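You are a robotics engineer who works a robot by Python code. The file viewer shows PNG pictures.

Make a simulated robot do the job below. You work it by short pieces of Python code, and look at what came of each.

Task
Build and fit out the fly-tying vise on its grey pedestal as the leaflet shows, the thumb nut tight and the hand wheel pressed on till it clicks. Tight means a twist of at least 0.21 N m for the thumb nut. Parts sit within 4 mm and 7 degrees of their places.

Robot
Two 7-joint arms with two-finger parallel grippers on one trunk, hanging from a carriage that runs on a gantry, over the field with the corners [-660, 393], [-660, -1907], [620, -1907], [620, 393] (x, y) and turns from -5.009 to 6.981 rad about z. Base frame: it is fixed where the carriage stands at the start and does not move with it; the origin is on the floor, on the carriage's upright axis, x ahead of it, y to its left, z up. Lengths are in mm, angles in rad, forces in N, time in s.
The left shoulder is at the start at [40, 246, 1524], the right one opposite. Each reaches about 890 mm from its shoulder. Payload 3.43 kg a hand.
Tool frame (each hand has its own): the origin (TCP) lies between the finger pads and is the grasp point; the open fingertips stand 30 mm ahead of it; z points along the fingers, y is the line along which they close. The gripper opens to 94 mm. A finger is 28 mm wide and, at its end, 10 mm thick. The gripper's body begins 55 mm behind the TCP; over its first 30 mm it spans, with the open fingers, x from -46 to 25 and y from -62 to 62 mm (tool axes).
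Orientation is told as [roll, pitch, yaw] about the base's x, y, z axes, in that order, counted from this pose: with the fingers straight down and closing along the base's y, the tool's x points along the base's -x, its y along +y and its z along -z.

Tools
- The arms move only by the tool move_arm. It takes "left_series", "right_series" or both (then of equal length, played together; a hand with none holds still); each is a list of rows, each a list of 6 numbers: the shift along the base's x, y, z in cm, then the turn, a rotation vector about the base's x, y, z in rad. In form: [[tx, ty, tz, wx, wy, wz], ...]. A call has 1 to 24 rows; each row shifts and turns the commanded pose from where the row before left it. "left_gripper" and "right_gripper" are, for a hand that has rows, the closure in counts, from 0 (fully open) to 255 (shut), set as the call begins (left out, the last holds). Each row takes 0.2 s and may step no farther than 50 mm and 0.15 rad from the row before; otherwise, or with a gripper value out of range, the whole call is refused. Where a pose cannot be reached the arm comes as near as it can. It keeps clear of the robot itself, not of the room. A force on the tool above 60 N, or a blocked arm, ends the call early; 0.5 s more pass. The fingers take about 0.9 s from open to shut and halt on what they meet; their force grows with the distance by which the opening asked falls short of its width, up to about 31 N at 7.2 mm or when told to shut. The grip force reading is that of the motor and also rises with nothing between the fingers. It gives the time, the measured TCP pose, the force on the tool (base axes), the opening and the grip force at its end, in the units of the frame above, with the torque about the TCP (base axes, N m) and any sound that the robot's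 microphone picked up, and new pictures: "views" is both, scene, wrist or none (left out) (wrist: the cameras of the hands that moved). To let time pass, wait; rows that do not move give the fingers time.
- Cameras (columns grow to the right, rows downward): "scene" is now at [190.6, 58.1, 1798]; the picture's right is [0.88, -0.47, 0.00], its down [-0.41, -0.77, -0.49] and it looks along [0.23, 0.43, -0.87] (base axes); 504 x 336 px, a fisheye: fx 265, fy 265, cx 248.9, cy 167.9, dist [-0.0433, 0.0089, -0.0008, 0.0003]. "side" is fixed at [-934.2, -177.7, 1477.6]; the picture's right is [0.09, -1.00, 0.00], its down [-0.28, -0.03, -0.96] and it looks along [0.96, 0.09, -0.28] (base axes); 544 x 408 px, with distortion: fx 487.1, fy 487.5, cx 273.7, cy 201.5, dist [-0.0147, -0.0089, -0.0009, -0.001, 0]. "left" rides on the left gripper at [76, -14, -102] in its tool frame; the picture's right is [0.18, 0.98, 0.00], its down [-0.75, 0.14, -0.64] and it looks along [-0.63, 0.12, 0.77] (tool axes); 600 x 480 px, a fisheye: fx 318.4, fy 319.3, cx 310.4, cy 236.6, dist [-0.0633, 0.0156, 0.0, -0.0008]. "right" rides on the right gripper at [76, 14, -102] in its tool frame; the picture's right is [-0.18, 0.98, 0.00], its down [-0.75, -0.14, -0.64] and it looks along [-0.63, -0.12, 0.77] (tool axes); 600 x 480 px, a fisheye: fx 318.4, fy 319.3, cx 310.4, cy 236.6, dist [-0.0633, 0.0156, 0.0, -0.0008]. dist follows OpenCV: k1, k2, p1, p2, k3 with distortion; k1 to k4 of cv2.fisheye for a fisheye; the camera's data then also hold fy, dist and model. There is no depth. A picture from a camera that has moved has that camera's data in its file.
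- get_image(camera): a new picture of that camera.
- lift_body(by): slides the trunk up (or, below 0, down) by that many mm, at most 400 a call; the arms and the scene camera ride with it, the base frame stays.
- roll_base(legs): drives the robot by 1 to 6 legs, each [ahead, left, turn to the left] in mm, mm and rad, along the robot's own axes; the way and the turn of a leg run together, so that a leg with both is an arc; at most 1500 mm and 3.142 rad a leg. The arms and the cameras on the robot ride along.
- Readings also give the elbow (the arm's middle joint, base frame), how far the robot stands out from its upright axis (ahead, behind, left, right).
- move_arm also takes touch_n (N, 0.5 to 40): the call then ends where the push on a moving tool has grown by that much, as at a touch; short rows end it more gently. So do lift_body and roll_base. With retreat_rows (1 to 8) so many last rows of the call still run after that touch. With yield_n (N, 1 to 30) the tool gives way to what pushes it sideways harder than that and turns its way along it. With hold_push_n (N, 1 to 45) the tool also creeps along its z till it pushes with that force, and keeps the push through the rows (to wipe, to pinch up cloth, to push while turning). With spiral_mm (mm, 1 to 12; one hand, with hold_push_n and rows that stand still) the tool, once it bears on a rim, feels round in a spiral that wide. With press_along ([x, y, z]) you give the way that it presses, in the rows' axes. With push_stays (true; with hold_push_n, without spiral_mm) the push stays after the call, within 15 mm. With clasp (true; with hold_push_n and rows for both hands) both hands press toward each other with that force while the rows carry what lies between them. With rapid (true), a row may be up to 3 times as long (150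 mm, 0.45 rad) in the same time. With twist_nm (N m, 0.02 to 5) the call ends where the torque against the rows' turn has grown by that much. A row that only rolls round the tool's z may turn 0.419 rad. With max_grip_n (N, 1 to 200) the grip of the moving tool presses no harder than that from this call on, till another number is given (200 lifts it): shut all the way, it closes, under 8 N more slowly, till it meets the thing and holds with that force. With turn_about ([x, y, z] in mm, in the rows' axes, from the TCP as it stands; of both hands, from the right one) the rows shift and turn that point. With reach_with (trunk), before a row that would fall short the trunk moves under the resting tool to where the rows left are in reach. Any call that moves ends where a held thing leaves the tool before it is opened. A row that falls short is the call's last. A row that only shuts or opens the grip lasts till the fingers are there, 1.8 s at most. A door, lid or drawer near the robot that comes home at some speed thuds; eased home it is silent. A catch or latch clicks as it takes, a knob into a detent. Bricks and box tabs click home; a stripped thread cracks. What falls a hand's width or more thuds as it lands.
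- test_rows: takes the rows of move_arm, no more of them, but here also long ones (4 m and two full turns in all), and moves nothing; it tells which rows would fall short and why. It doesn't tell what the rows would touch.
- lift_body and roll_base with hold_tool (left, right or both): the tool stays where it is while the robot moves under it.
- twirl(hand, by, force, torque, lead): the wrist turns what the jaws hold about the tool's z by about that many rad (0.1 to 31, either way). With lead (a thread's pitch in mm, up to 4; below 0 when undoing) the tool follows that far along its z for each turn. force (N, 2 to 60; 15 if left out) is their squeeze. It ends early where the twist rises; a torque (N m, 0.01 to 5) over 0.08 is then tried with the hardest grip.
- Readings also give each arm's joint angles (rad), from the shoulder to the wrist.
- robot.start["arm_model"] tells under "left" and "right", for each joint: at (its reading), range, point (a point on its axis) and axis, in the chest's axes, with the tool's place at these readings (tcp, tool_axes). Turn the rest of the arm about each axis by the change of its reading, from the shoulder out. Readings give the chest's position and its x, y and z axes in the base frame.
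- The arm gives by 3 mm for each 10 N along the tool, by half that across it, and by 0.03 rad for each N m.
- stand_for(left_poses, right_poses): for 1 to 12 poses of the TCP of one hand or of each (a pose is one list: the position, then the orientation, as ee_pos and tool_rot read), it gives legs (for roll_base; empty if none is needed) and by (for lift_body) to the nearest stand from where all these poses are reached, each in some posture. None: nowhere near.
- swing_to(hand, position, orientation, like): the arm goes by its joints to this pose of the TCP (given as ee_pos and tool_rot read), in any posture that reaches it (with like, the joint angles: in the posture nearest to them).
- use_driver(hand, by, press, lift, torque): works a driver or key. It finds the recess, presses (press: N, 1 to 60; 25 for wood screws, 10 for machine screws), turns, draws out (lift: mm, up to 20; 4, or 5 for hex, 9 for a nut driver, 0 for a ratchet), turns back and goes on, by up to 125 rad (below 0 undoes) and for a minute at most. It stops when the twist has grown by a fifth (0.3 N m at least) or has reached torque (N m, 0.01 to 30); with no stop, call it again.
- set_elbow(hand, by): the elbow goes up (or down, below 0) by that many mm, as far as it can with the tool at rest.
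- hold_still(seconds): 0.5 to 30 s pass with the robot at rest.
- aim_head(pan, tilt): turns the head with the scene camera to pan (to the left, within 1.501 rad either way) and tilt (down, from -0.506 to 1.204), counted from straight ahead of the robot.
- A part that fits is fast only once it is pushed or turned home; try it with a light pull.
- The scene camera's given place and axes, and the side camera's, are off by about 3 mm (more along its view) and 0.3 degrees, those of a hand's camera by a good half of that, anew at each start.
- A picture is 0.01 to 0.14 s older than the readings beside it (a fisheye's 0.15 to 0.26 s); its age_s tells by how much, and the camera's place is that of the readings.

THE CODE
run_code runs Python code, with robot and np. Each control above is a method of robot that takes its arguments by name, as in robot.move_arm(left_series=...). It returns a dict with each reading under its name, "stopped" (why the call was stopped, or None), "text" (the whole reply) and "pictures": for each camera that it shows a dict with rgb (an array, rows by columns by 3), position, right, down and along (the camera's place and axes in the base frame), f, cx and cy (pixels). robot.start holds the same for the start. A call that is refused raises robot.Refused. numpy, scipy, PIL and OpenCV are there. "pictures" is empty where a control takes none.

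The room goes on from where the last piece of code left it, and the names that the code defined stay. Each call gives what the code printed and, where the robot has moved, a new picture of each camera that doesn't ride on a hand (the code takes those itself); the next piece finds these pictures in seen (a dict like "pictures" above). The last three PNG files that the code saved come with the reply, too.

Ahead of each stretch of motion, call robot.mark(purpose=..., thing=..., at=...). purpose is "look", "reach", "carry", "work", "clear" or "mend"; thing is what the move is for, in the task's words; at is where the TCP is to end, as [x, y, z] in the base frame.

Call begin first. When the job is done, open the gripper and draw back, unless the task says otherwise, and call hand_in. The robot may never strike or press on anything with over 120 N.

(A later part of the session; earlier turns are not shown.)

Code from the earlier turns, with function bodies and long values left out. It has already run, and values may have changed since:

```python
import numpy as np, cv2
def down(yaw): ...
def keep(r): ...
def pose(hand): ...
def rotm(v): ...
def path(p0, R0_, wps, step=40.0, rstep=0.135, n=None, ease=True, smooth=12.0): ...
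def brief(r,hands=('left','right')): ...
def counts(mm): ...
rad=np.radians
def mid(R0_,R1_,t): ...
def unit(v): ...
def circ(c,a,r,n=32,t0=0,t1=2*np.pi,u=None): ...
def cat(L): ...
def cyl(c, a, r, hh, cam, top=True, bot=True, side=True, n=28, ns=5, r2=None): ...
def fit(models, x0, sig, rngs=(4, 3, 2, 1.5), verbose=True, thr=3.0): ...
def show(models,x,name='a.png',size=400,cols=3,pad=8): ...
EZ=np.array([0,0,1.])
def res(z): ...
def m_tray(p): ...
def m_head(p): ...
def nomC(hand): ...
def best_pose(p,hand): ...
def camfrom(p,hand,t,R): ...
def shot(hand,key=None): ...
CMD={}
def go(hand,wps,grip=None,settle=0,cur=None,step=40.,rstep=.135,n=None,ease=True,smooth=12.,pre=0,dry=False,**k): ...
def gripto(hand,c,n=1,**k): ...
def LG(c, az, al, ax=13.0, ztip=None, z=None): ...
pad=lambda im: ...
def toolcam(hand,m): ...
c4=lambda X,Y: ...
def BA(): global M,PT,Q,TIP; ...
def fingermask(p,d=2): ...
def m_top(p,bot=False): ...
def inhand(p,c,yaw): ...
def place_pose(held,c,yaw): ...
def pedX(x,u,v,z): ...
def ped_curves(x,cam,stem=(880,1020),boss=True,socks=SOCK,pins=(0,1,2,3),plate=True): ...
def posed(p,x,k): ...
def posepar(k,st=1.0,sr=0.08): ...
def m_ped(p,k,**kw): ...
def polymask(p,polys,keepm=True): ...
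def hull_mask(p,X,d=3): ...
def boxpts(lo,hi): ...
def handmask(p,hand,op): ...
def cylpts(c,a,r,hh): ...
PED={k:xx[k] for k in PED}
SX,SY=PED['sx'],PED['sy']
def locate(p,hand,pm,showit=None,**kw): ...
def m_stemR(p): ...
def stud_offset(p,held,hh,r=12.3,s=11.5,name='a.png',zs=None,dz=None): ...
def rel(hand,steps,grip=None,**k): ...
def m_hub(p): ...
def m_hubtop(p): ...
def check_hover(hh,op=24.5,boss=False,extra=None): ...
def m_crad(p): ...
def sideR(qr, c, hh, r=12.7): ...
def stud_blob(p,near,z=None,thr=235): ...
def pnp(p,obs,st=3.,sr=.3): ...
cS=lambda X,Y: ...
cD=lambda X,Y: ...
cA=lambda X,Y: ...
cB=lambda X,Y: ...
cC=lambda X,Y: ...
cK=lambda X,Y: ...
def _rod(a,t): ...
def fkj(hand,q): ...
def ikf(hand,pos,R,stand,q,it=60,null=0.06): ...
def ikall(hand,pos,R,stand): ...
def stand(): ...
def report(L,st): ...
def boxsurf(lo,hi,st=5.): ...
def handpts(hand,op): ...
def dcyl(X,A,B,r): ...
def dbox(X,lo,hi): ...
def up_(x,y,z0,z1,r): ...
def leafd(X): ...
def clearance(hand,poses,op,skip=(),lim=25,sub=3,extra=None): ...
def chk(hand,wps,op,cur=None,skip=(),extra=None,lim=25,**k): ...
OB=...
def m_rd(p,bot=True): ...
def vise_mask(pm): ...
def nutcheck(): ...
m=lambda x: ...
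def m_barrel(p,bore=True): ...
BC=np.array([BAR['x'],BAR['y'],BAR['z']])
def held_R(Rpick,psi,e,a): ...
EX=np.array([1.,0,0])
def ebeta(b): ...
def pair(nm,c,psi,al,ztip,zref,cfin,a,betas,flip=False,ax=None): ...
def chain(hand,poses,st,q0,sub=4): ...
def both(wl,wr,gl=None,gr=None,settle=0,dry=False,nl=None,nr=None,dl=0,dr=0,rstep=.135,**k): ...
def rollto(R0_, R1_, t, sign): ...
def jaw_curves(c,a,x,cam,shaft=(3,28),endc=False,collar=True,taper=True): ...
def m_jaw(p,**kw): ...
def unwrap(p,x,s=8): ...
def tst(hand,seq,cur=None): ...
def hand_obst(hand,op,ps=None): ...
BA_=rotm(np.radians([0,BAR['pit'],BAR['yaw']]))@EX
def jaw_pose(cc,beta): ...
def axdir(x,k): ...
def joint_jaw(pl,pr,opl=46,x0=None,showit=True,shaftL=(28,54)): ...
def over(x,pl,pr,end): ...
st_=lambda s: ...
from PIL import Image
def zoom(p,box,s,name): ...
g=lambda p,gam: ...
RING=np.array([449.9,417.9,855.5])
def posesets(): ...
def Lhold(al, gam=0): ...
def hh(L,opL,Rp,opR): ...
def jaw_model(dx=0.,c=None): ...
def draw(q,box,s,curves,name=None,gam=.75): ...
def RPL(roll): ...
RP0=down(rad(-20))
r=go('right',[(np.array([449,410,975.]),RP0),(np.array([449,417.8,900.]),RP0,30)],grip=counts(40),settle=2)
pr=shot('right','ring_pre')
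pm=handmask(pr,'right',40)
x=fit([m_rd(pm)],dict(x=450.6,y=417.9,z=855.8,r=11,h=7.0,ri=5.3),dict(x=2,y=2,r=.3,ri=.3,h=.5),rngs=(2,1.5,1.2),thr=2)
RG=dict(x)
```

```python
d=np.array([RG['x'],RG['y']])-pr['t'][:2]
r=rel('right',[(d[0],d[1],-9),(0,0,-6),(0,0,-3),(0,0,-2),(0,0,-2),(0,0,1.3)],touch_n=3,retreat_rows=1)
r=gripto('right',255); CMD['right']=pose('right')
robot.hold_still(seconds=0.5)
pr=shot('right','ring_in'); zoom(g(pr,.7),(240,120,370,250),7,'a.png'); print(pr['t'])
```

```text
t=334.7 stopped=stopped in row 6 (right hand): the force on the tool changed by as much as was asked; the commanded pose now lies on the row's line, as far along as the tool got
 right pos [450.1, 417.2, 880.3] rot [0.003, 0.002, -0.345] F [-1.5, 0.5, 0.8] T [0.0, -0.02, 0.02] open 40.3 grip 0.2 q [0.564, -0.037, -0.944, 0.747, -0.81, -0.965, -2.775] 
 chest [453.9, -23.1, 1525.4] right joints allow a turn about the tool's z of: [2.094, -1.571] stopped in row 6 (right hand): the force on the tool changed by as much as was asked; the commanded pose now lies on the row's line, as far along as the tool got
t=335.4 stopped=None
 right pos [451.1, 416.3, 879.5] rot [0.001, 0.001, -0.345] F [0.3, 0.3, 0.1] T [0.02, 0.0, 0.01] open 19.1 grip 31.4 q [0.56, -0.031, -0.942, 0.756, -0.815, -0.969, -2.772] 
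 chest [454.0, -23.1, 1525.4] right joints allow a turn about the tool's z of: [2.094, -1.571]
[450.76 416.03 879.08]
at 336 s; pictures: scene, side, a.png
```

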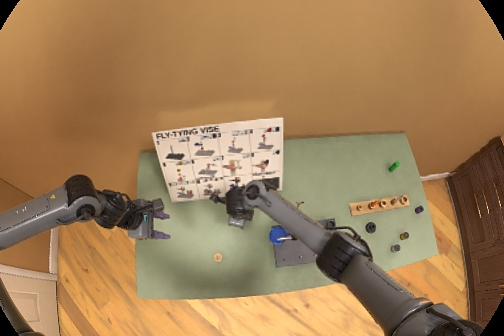

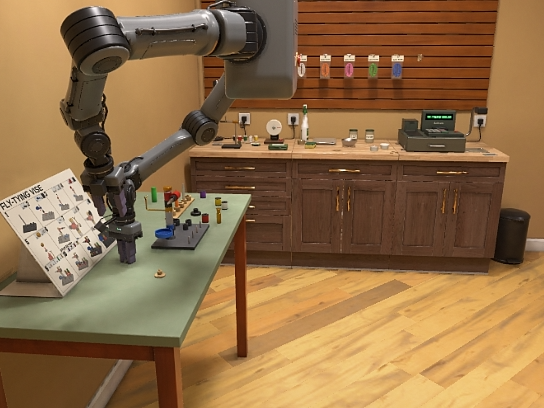

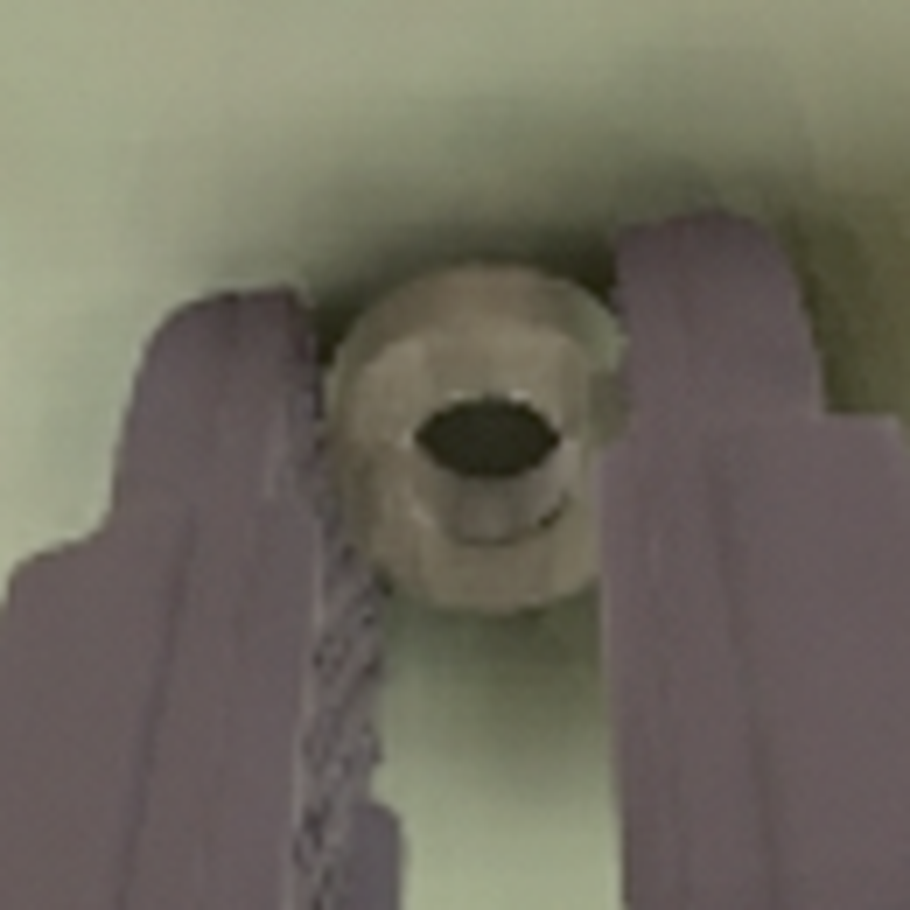

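```python
pm=fingermask(dict(pr),1)
x=fit([m_rd(pm)],dict(x=450.9,y=416.3,z=855.9,r=11.04,h=7.2,ri=5.6),dict(x=2,y=2,ri=.3,h=.3),rngs=(3,2,1.5,1.2),thr=2); show([m_rd(pm)],x,'a.png',size=600)
RH=pr['R'].T@(np.array([x['x'],x['y'],x['z']])-pr['t']); RA=pr['R'].T@-EZ; print('ring top in hand',RH,RA)
RINGPIC=pr
R1=RPL(0); OB.pop('ring',None)
wr=[(np.array([455,418,930.]),RP0),(np.array([500,425,1010.]),mid(RP0,R1,.1)),(np.array([600,420,1085.]),mid(RP0,R1,.4)),(np.array([700,380,1090.]),mid(RP0,R1,.7)),(np.array([748,320,1035.]),R1),(np.array([738,BC[1],BC[2]]),R1,20)]
chk('right',wr,19,skip=('table',),lim=60)
LH=Lhold(20); Lpre=(LH[0]-LH[1][:,2]*48,LH[1])
wl=[(np.array([520,312,1105.]),LH[1]),Lpre]
chk('left',wl+[LH],34,lim=40)
PR=[CMD['right']]+path(*CMD['right'],wr); PL=[CMD['left']]*9+path(*CMD['left'],wl); print(len(PL),len(PR))
print([float(hh(PL[min(i,len(PL)-1)],46,PR[min(i,len(PR)-1)],30)[0][0]) for i in range(0,max(len(PL),len(PR)),2)])
both(wl,wr,dry=True,dl=8)
```

```text
x=449.60(0.07) y=416.33(0.07) h=7.43(0.20) ri=5.27(0.08) | n=54 med=0.26
ring top in hand [ 1.16 -0.16 23.18] [-0. -0.  1.]
clearance {'tnut': (30.1, 'finger', 10.7), 'fork': (39.9, 'finger', 9.0), 'stem': (41.2, 'finger', 10.7), 'head': (41.8, 'finger', 10.3), 'jaws': (30.8, 'finger', 17.0), 'stack': (55.1, 'finger', 17.0)}
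clearance {'jaws': (7.1, 'finger', 11.3), 'head': (5.6, 'finger', 12.0), 'tnut': (12.0, 'finger', 11.0), 'stem': (17.7, 'finger', 12.0), 'stack': (11.0, 'finger', 12.0)}
19 18
[149.1, 133.7, 179.8, 227.5, 307.5, 309.5, 278.2, 229.6, 166.1, 107.5]
18 every row is in reach
at 336 s; pictures: scene, side, a.png
```

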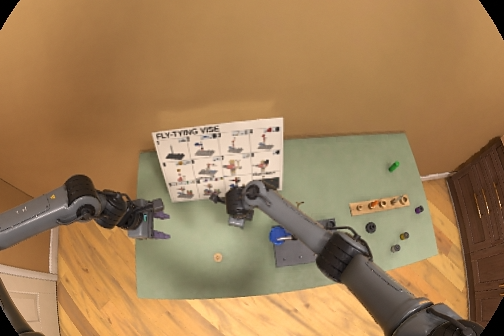

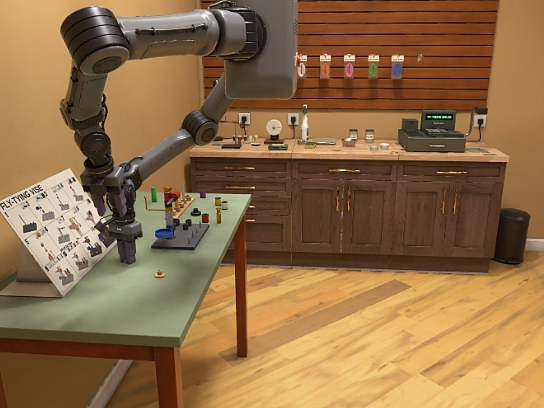

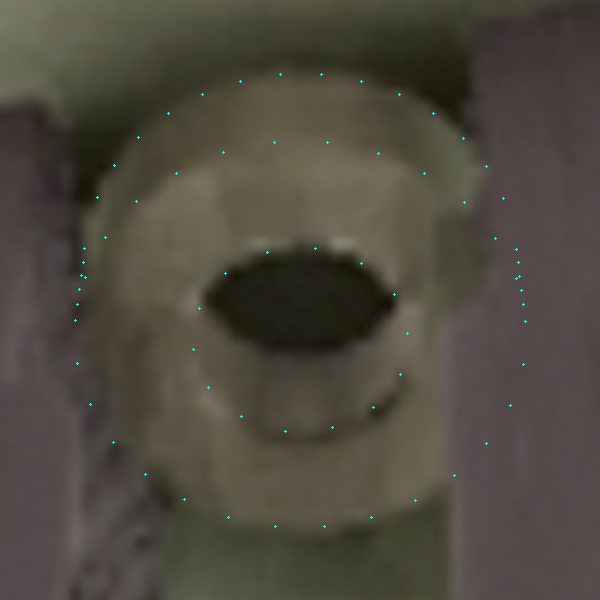

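```python
robot.mark(purpose='carry',thing='white ring',at=[738,306.3,1015])
wr[-1]=(np.array([738,BC[1]-0.3,BC[2]-1.3]),R1,20)
r=both(wl,wr,gl=counts(35),dl=9,settle=2)
pl=shot('left','hold_pre'); pr=shot('right','ring_hov')
Image.fromarray(pl['rgb']).resize((1200,960),Image.LANCZOS).save('l.png'); Image.fromarray(pr['rgb']).resize((1200,960),Image.LANCZOS).save('r.png')
```

```text
t=340.2 stopped=None
 left pos [579.1, 306.0, 1080.2] rot [-0.002, 0.349, -3.142] F [0.3, 0.7, -0.2] T [0.02, 0.01, 0.02] open 35.1 grip 0.0 q [1.309, 0.042, -1.925, 1.681, -0.869, -0.302, -1.621]
 right pos [737.1, 306.0, 1017.2] rot [-1.799, 1.57, -1.799] F [-0.4, -0.3, 0.0] T [-0.01, 0.01, -0.03] open 19.1 grip 30.8 q [0.492, 0.925, -1.421, 1.075, -0.506, 1.4, -3.03] 
 chest [454.7, -21.1, 1524.1] left joints allow a turn about the tool's z of: [1.92, -5.061] right joints allow a turn about the tool's z of: [5.76, -1.571]
left read-cmd [-1.07 -0.34  0.88] [0.11 0.   0.02]
right read-cmd [-0.9  -0.04  2.23] [-0.04  0.01  0.  ]
at 340 s; pictures: scene, side, l.png, r.png
```

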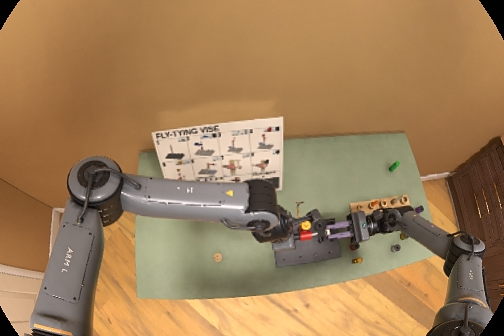

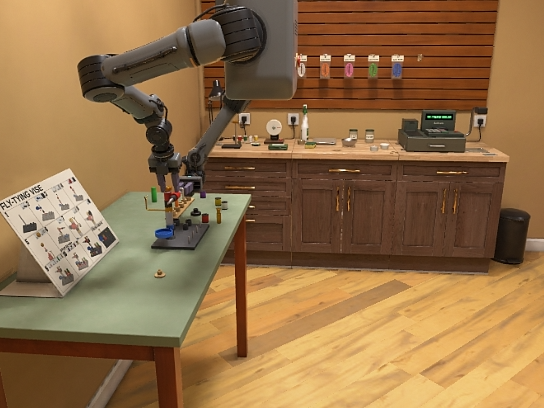

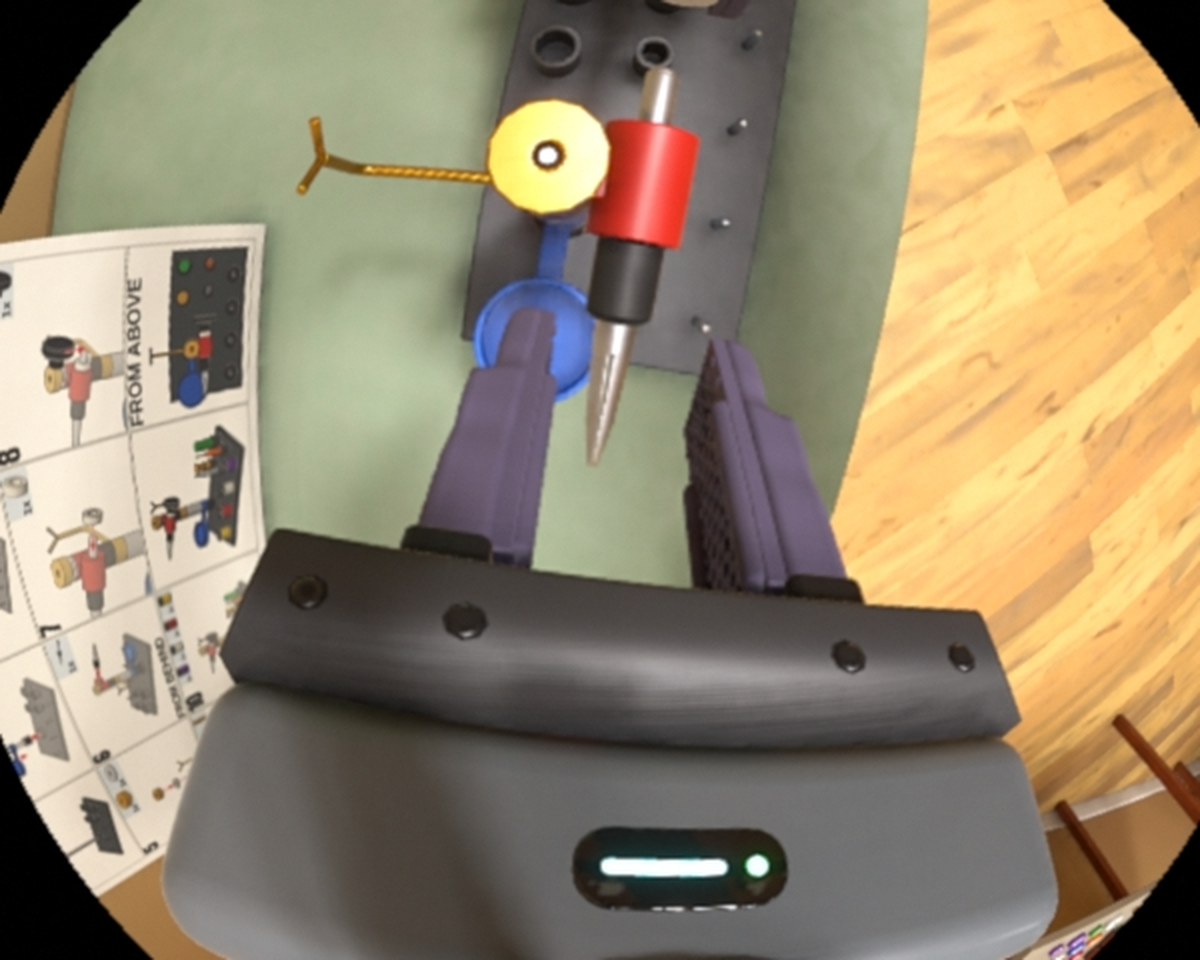

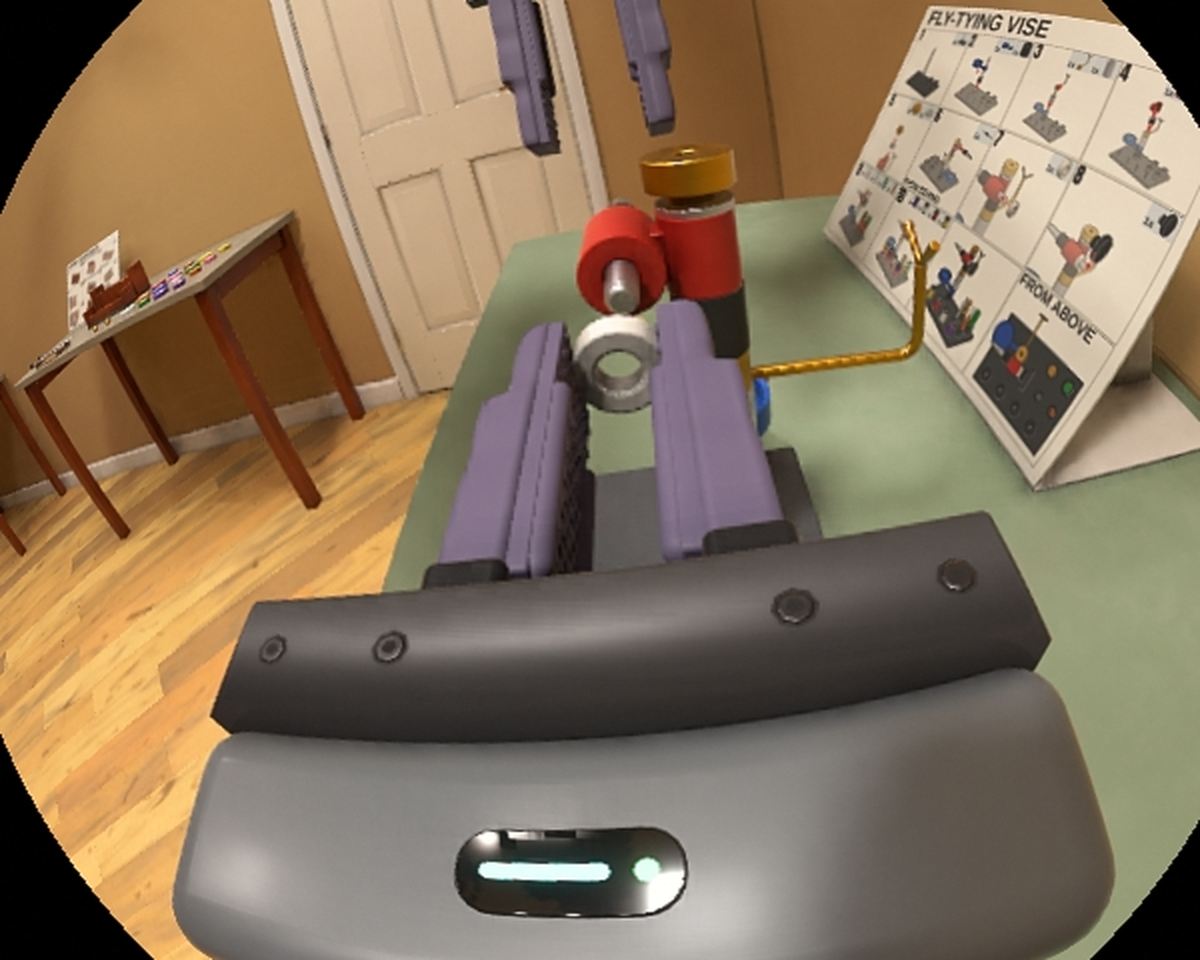

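```python
def vis(p,X,occ):
    # drop points hidden by the listed cylinders (A,B,r)
    ok=np.ones(len(X),bool); c=p['position']
    for A,B,r_ in occ:
        for t in np.linspace(0.012,0.45,70):
            ok&=dcyl(X+(c-X)*t,A,B,r_-0.3)>0
    return ok
NUT=([SX,SY,1037.],[SX,SY,1048.3],14.5); BARO=(BC-BA_*16.9,BC+BA_*16.9,13.6); STK=([SX,SY,870.],[SX,SY,1030.],13.); COL=(BC-BA_*35,BC-BA_*17,9.7)
def m_vise(p,k,parts=('bar','shaft','collar','nut'),mask=None):
    def f(x):
        q=posed(p,x,k); cam=p['position']; c=np.array([x['bx'],x['by'],x['bz']]); L=[]; L0=[]
        def build(c,x):
            L=[]; sgn=1 if (cam-BC)@BA_>0 else -1
            if 'bar' in parts: L.append(cyl(c+BA_*sgn*x['H']/2,BA_*sgn,x['R'],x['H'],cam,n=40,ns=8))
            cs=c+np.array([0,x['jy'],x['jz']])
            if 'shaft' in parts:
                e=cs+BA_*x['se']; L.append(cyl(e-BA_*1.5,BA_,x['rs'],14,cam,top=False,bot=False,ns=7))
                L.append(circ(e,BA_,x['re'],16))
            if 'collar' in parts: L.append(cyl(cs-BA_*18,BA_,x['rc'],16,cam,top=False,bot=False,ns=7))
            if 'nut' in parts: L.append(circ([x['sx'],x['sy'],x['nz']],EZ,x['nr'],28))
            return cat(L)
        X,T=build(c,x)
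        if 'ok' not in f.__dict__:
            X0,_=build(BC,V0); f.ok=vis(p,X0,[NUT,BARO,STK,COL,(BC,BC+BA_*35.5,4.8)])
        return q,X[f.ok],T[f.ok]
    return f
V0=dict(PED,bx=BC[0],by=BC[1],bz=BC[2],H=33.8,R=13.6,jy=0.,jz=-0.2,se=37.,rs=4.8,re=3.5,rc=9.7,nz=1048.3,nr=14.4)
def ped_mask(p,hand,op):
    pm=vise_mask(handmask(p,hand,op)); pm=hull_mask(pm,cylpts(BC+BA_*38,BA_,6,22)); return hull_mask(pm,cylpts(BC-BA_*17,BA_,10,72))
a,b=posepar('E',1.5,.08); c,d=posepar('F',1.5,.08)
ms=[m_ped(ped_mask(pl,'left',35),'E',boss=False,stem=None),m_vise(handmask(pl,'left',35),'E'),m_vise(hull_mask(handmask(pr,'right',19),cylpts(pr['t']+pr['R']@RH,-pr['R'][:,2],11,7.3),1),'F',parts=('bar','shaft','nut'))]
x=fit(ms,{**V0,**a,**c},{**b,**d,'se':1.5,'re':.5,'rs':.2,'jy':.2,'jz':.2,'H':.3,'R':.15,'nr':.2,'bx':.4,'by':.4,'bz':.4},rngs=(4,3,2,1.5))
show(ms,x,'a.png',size=600)
```

```text
rs=5.08(0.06) bx=640.22(0.07) by=306.51(0.10) bz=1016.26(0.17) H=33.82(0.11) R=13.58(0.06) jy=0.10(0.07) jz=-0.10(0.14) se=36.82(0.17) re=3.67(0.12) nr=14.32(0.05) Ex=0.27(0.12) Ey=-0.29(0.14) Ez=-1.34(0.37) Ea=-0.12(0.04) Eb=-0.09(0.03) Ec=0.00(0.05) Fx=-0.79(0.80) Fy=0.31(0.27) Fz=-1.95(0.33) Fa=-0.02(0.08) Fb=-0.10(0.07) Fc=-0.02(0.07) | n=351 med=0.22
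at 340 s; pictures: a.png
```

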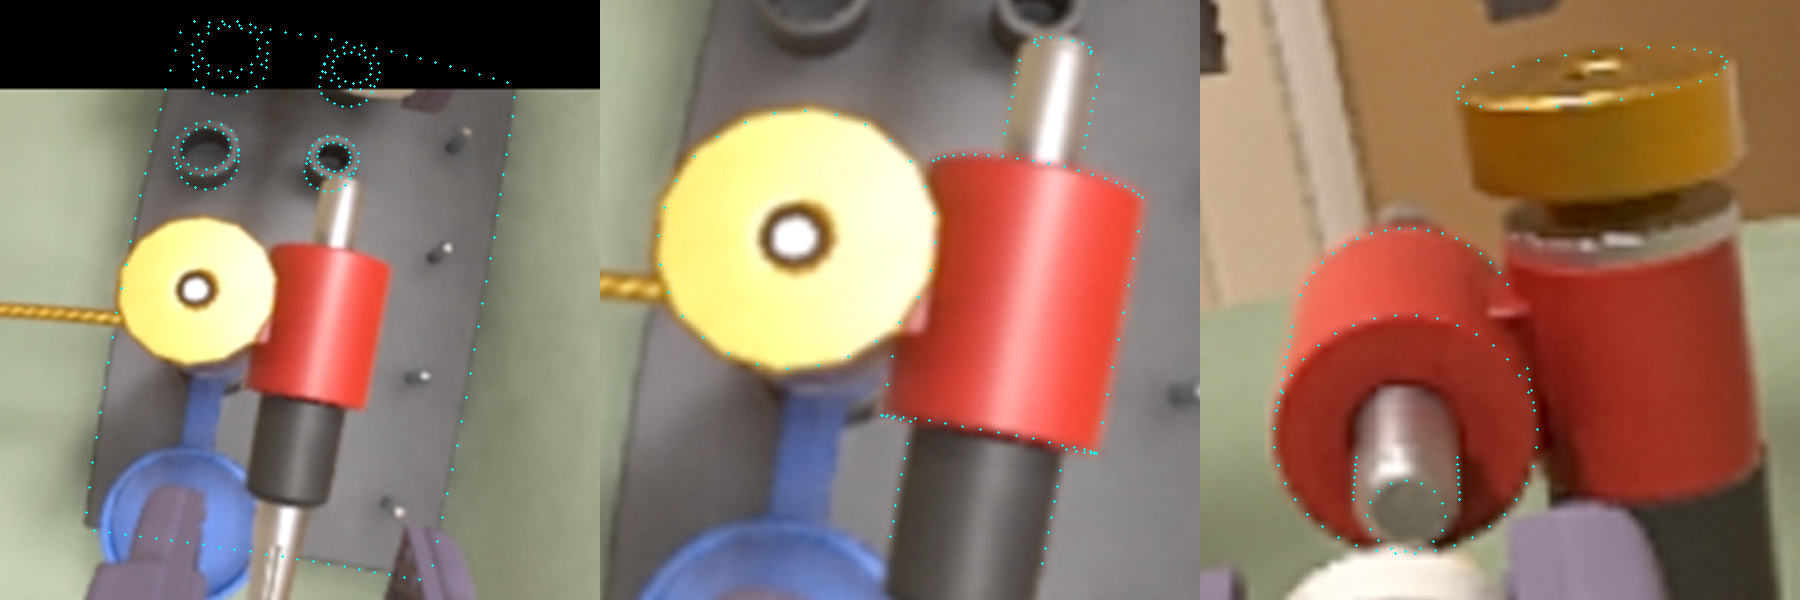

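```python
def true_pose(p,x,k):
    q=posed(p,x,k); dR=rotm(np.radians([x[k+'a'],x[k+'b'],x[k+'c']])); q['R']=dR@p['R']; q['t']=q['position']+dR@(p['t']-p['position']); return q
V0.update({k:x[k] for k in ('rs','bx','by','bz','H','R','se','re','nr')}); BC2=np.array([x['bx'],x['by'],x['bz']])
ql=true_pose(pl,x,'E'); qr=true_pose(pr,x,'F'); print('left true',ql['t'],CMD['left'][0],'right true',qr['t'],CMD['right'][0])
tl=LH[0]+(BC2-BC)+np.array([0,0.2,0]); dl_=tl-ql['t']
SE=BC2+BA_*x['se']+[0,0,-.1]; front=qr['t']+qr['R']@(RH+RA*7.3); dr_=SE+BA_*4.5-front; print(dl_,dr_,SE,front, qr['R']@RA)
robot.mark(purpose='reach',thing='jaws',at=[float(a) for a in tl.round(1)])
r=both([(CMD['left'][0]+dl_,CMD['left'][1],16)],[(CMD['right'][0]+dr_,CMD['right'][1],10)],settle=2)
pl=shot('left','hold_at'); pr=shot('right','ring_near')
zoom(pl,(220,0,420,260),4,'l.png'); zoom(pr,(240,80,400,240),6,'r.png')
```

```text
left true [ 580.02  305.7  1078.66] [ 580.17  306.34 1079.32] right true [ 736.41  305.72 1014.35] [ 738.    306.04 1014.97]
[ 16.27   1.01 -44.46] [-24.38   0.7    0.86] [ 677.04  306.32 1016.3 ] [ 705.92  305.6  1015.46] [-1. -0. -0.]
t=341.5 stopped=None
 left pos [597.4, 307.2, 1035.9] rot [-0.003, 0.35, 3.141] F [0.8, -0.5, -0.4] T [-0.02, -0.01, 0.02] open 35.1 grip 0.1 q [1.227, -0.031, -1.979, 1.52, -0.791, -0.298, -1.707]
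 right pos [712.7, 305.4, 1017.4] rot [-1.776, 1.57, -1.777] F [-0.1, 0.1, -0.1] T [0.03, -0.01, 0.02] open 19.1 grip 31.4 q [0.473, 0.927, -1.436, 1.148, -0.325, 1.339, -2.875] 
 chest [453.9, -23.1, 1527.1] left joints allow a turn about the tool's z of: [1.745, -5.061] right joints allow a turn about the tool's z of: [6.283, -1.571]
left read-cmd [ 0.97 -0.15  1.04] [ 0.16 -0.05  0.02]
right read-cmd [-0.92 -1.34  1.58] [-0.04  0.01 -0.06]
at 342 s; pictures: scene, side, l.png, r.png
```

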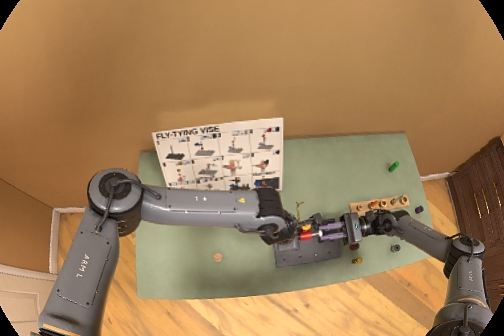

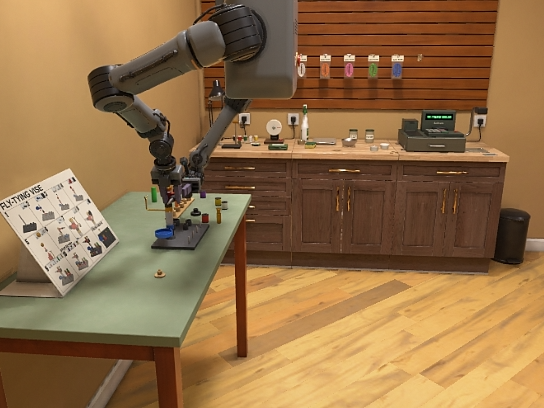

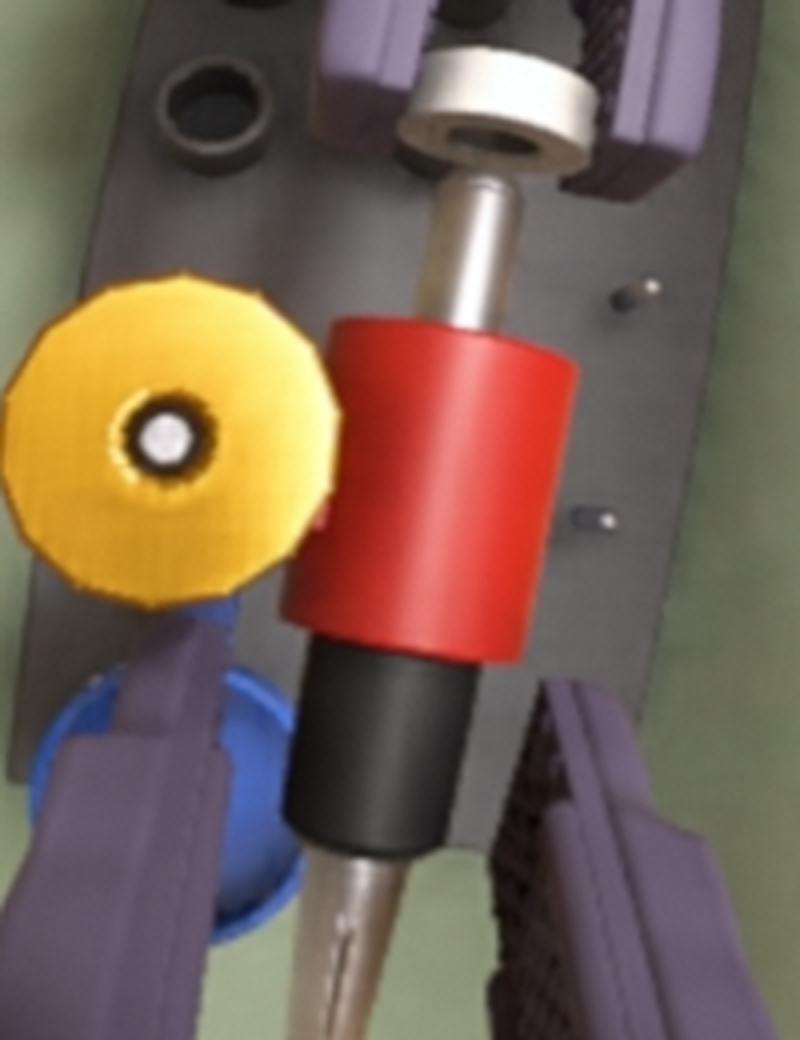

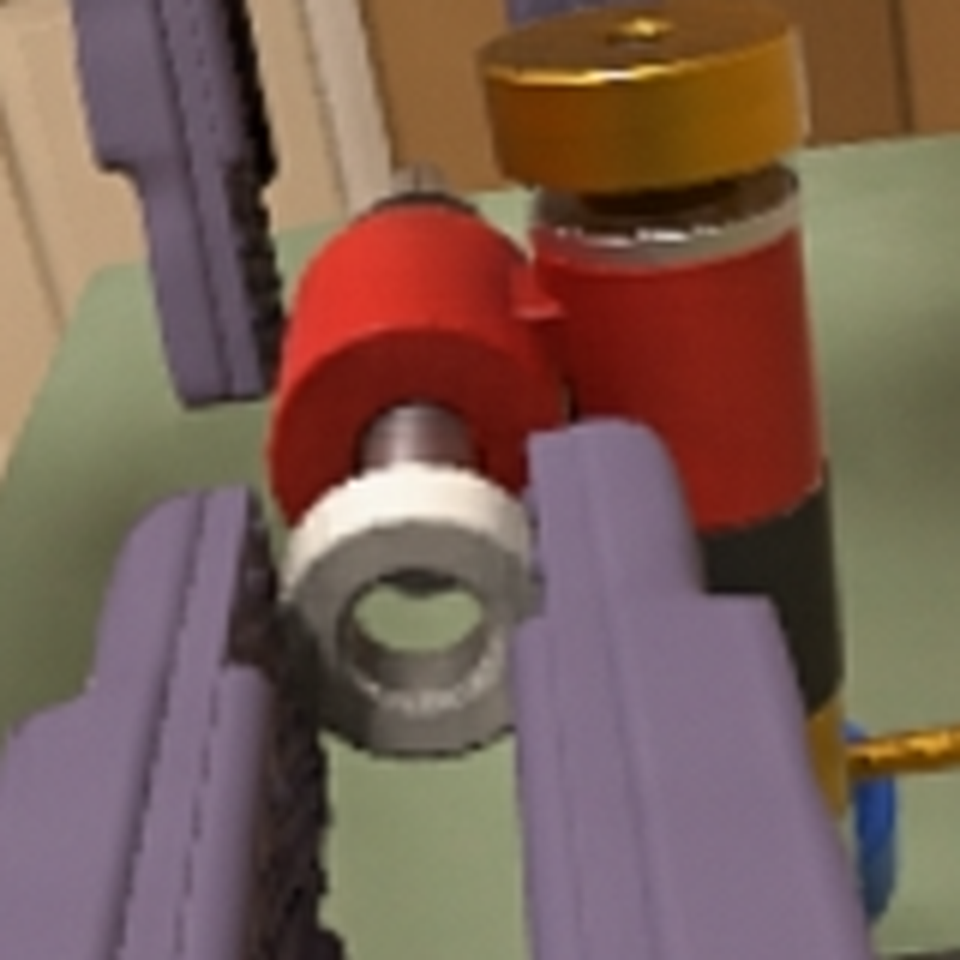

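```python
def m_ring(p,k):
    def f(x):
        q=posed(p,x,k); c=np.array([x['rx'],x['ry'],x['rz']]); a=unit([1,x['ty']/57.3,x['tz']/57.3]); cam=p['position']
        if cam[0]<c[0]: L=[cyl(c,-a,x['ro'],x['rh'],cam,n=32,side=False),circ(c,a,x['rin'],18)]
        else: L=[cyl(c+a*x['rh'],a,x['ro'],x['rh'],cam,n=32,side=False),circ(c+a*x['rh'],a,x['rin'],18)]
        return (q,*cat(L))
    return f
a,b=posepar('E',1.5,.08); c,d=posepar('F',1.5,.08)
ringm=lambda p:hull_mask(p,cylpts([681.5,306,1016.5],-EX,11.5,7.5),1)
ms=[m_vise(handmask(pl,'left',35),'E'),m_vise(ringm(handmask(pr,'right',19)),'F',parts=('bar','nut')),m_ring(fingermask(dict(pl),1),'E'),m_ring(fingermask(dict(pr),1),'F')]
x=fit(ms,{**V0,**a,**c,'rx':681.5,'ry':305.8,'rz':1016.5,'ty':0,'tz':0,'ro':11.,'rh':7.2,'rin':5.6,'Fz':-1.5,'Ez':-1},{**b,**d,'rx':1.5,'ry':1.5,'rz':1.5,'ty':.7,'tz':.7,'ro':.15,'rh':.3,'rin':.3,'se':.3,'jy':.15,'jz':.15},rngs=(4,3,2,1.5))
show(ms,x,'a.png',size=500,cols=2)
ql=true_pose(pl,x,'E'); qr=true_pose(pr,x,'F'); SE=BC2+BA_*x['se']+[0,x['jy'],x['jz']]
print('left',ql['t'],'want',tl,'ring front - shaft end',np.array([x['rx'],x['ry'],x['rz']])-SE,'by hand model',qr['t']+qr['R']@(RH+RA*7.3)-SE)
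```

```text
jy=0.18(0.06) jz=-0.23(0.15) se=36.65(0.12) Ex=0.17(0.16) Ey=-0.56(0.16) Ez=-1.61(0.15) Ea=0.03(0.07) Eb=-0.00(0.07) Ec=-0.05(0.06) Fx=-0.61(0.64) Fy=0.70(0.23) Fz=-1.73(0.29) Fa=-0.03(0.07) Fb=-0.13(0.07) Fc=-0.04(0.07) rx=682.17(0.09) ry=306.46(0.08) rz=1017.04(0.18) ty=0.02(0.37) tz=-0.00(0.35) ro=10.89(0.06) rh=7.99(0.09) rin=5.15(0.07) | n=297 med=0.29
left [ 598.2   306.92 1034.38] want [ 596.29  306.71 1034.2 ] ring front - shaft end [ 5.3  -0.04  0.87] by hand model [ 4.7  -0.14  0.09]
at 342 s; pictures: a.png
```

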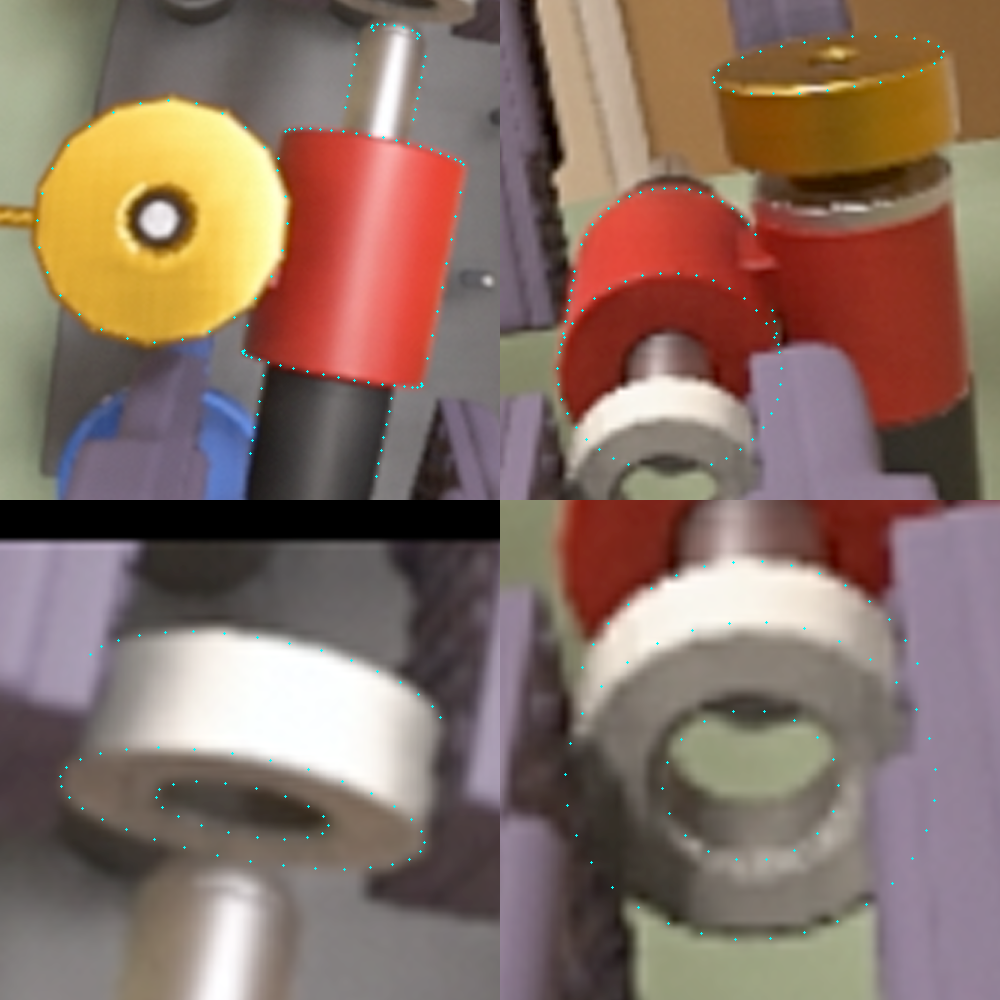

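```python
r=go('left',[(CMD['left'][0]+[-1.9,-0.2,0],CMD['left'][1])],ease=False)
r=gripto('left',255)
r=keep(robot.hold_still(seconds=0.5)); brief(r)
pl=shot('left','hold_on'); zoom(pl,(220,0,420,260),4,'l.png')
```

```text
t=342.0 stopped=None
 left pos [596.3, 307.7, 1035.0] rot [-0.003, 0.35, 3.141] F [-1.4, 0.9, 0.4] T [-0.03, -0.01, -0.03] open 35.1 grip 0.0 q [1.227, -0.024, -1.981, 1.527, -0.789, -0.3, -1.709] 
 chest [453.8, -23.1, 1527.1] left joints allow a turn about the tool's z of: [1.745, -5.236]
 read-cmd [1.77 0.55 0.14] [ 0.16 -0.05  0.02]
t=342.8 stopped=None
 left pos [596.3, 307.6, 1035.0] rot [-0.003, 0.35, 3.14] F [-0.1, -0.9, 0.8] T [-0.02, -0.01, -0.01] open 18.8 grip 31.3 q [1.227, -0.024, -1.981, 1.527, -0.789, -0.3, -1.709] 
 chest [453.9, -23.2, 1527.1] left joints allow a turn about the tool's z of: [1.745, -5.236]
t=343.3 stopped=None
 left pos [596.3, 307.6, 1035.0] rot [-0.003, 0.35, 3.141] F [-0.4, 0.4, 0.5] T [-0.06, -0.03, -0.05] open 18.8 grip 31.0 q [1.227, -0.024, -1.981, 1.527, -0.789, -0.298, -1.709]
 right pos [713.0, 305.3, 1017.3] rot [-1.577, 1.57, -1.579] F [0.0, 0.4, -0.3] T [-0.01, -0.01, -0.02] open 19.1 grip 30.9 q [0.473, 0.927, -1.436, 1.147, -0.325, 1.339, -2.875] 
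 chest [453.9, -23.2, 1527.1]
at 343 s; pictures: scene, side, l.png
```

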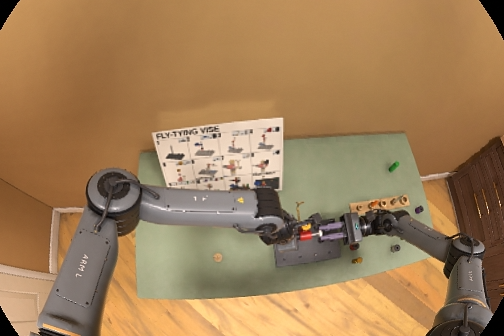

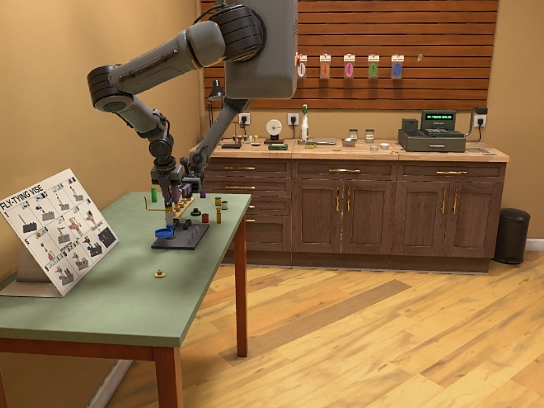

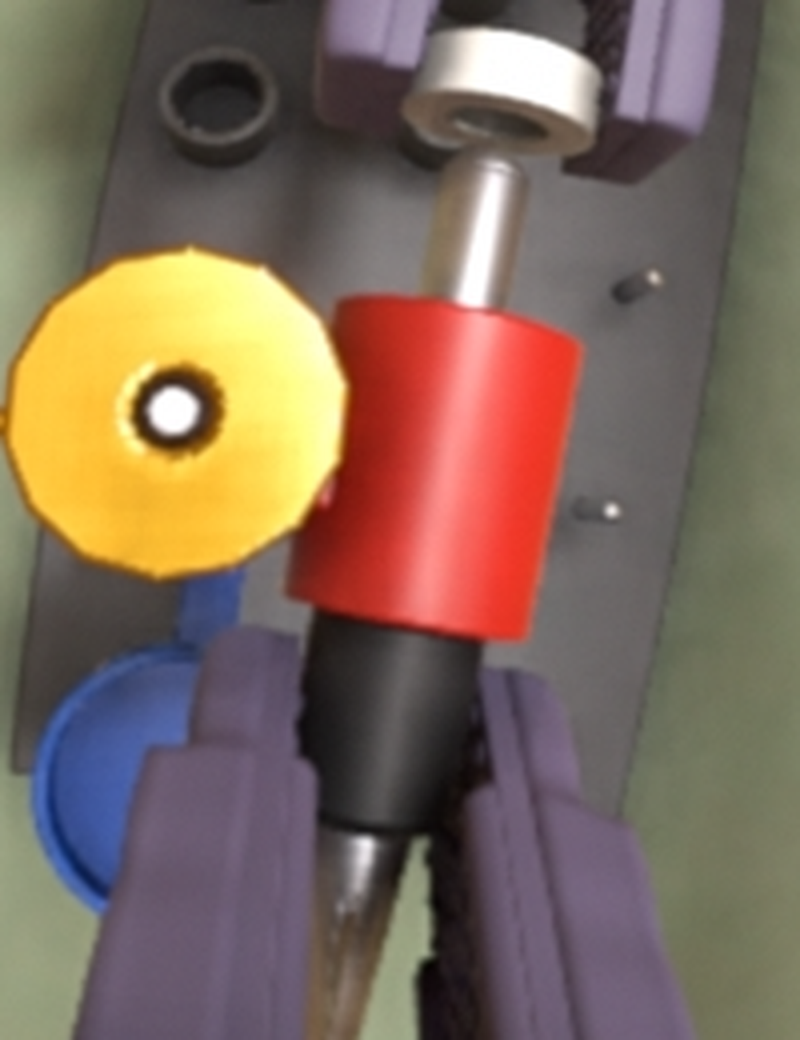

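```python
robot.mark(purpose='carry',thing='white ring',at=[688,306,1016.5])
st_=-BA_
r=rel('right',[tuple(st_*3+[0,0.1,-0.6])]+[tuple(st_*3)]*7+[tuple(st_*1.5)]*3,touch_n=5)
brief(r,('left',))
pl=shot('left','ring_onL'); pr=shot('right','ring_on')
zoom(pl,(220,0,420,200),5,'l.png'); zoom(pr,(240,80,400,240),6,'r.png')
```

```text
t=346.4 stopped=stopped in row 11 (right hand): the force on the tool changed by as much as was asked; the commanded pose now lies on the row's line, as far along as the tool got
 right pos [687.2, 306.1, 1016.6] rot [-1.505, 1.568, -1.506] F [0.3, -0.4, 0.4] T [-0.01, 0.01, -0.04] open 19.1 grip 30.8 q [0.489, 0.922, -1.517, 1.206, -0.089, 1.281, -2.693] 
 chest [453.9, -23.2, 1527.2] right joints allow a turn about the tool's z of: [6.283, -1.571] stopped in row 11 (right hand): the force on the tool changed by as much as was asked; the commanded pose now lies on the row's line, as far along as the tool got
t=346.4 stopped=stopped in row 11 (right hand): the force on the tool changed by as much as was asked; the commanded pose now lies on the row's line, as far along as the tool got
 left pos [596.4, 307.6, 1035.0] rot [-0.003, 0.35, 3.14] F [-0.9, -0.1, 0.8] T [-0.05, 0.0, -0.03] open 18.8 grip 31.4 q [1.229, -0.024, -1.981, 1.527, -0.789, -0.298, -1.709] 
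 chest [453.9, -23.2, 1527.2] right joints allow a turn about the tool's z of: [6.283, -1.571] stopped in row 11 (right hand): the force on the tool changed by as much as was asked; the commanded pose now lies on the row's line, as far along as the tool got
at 346 s; pictures: scene, side, l.png, r.png
```

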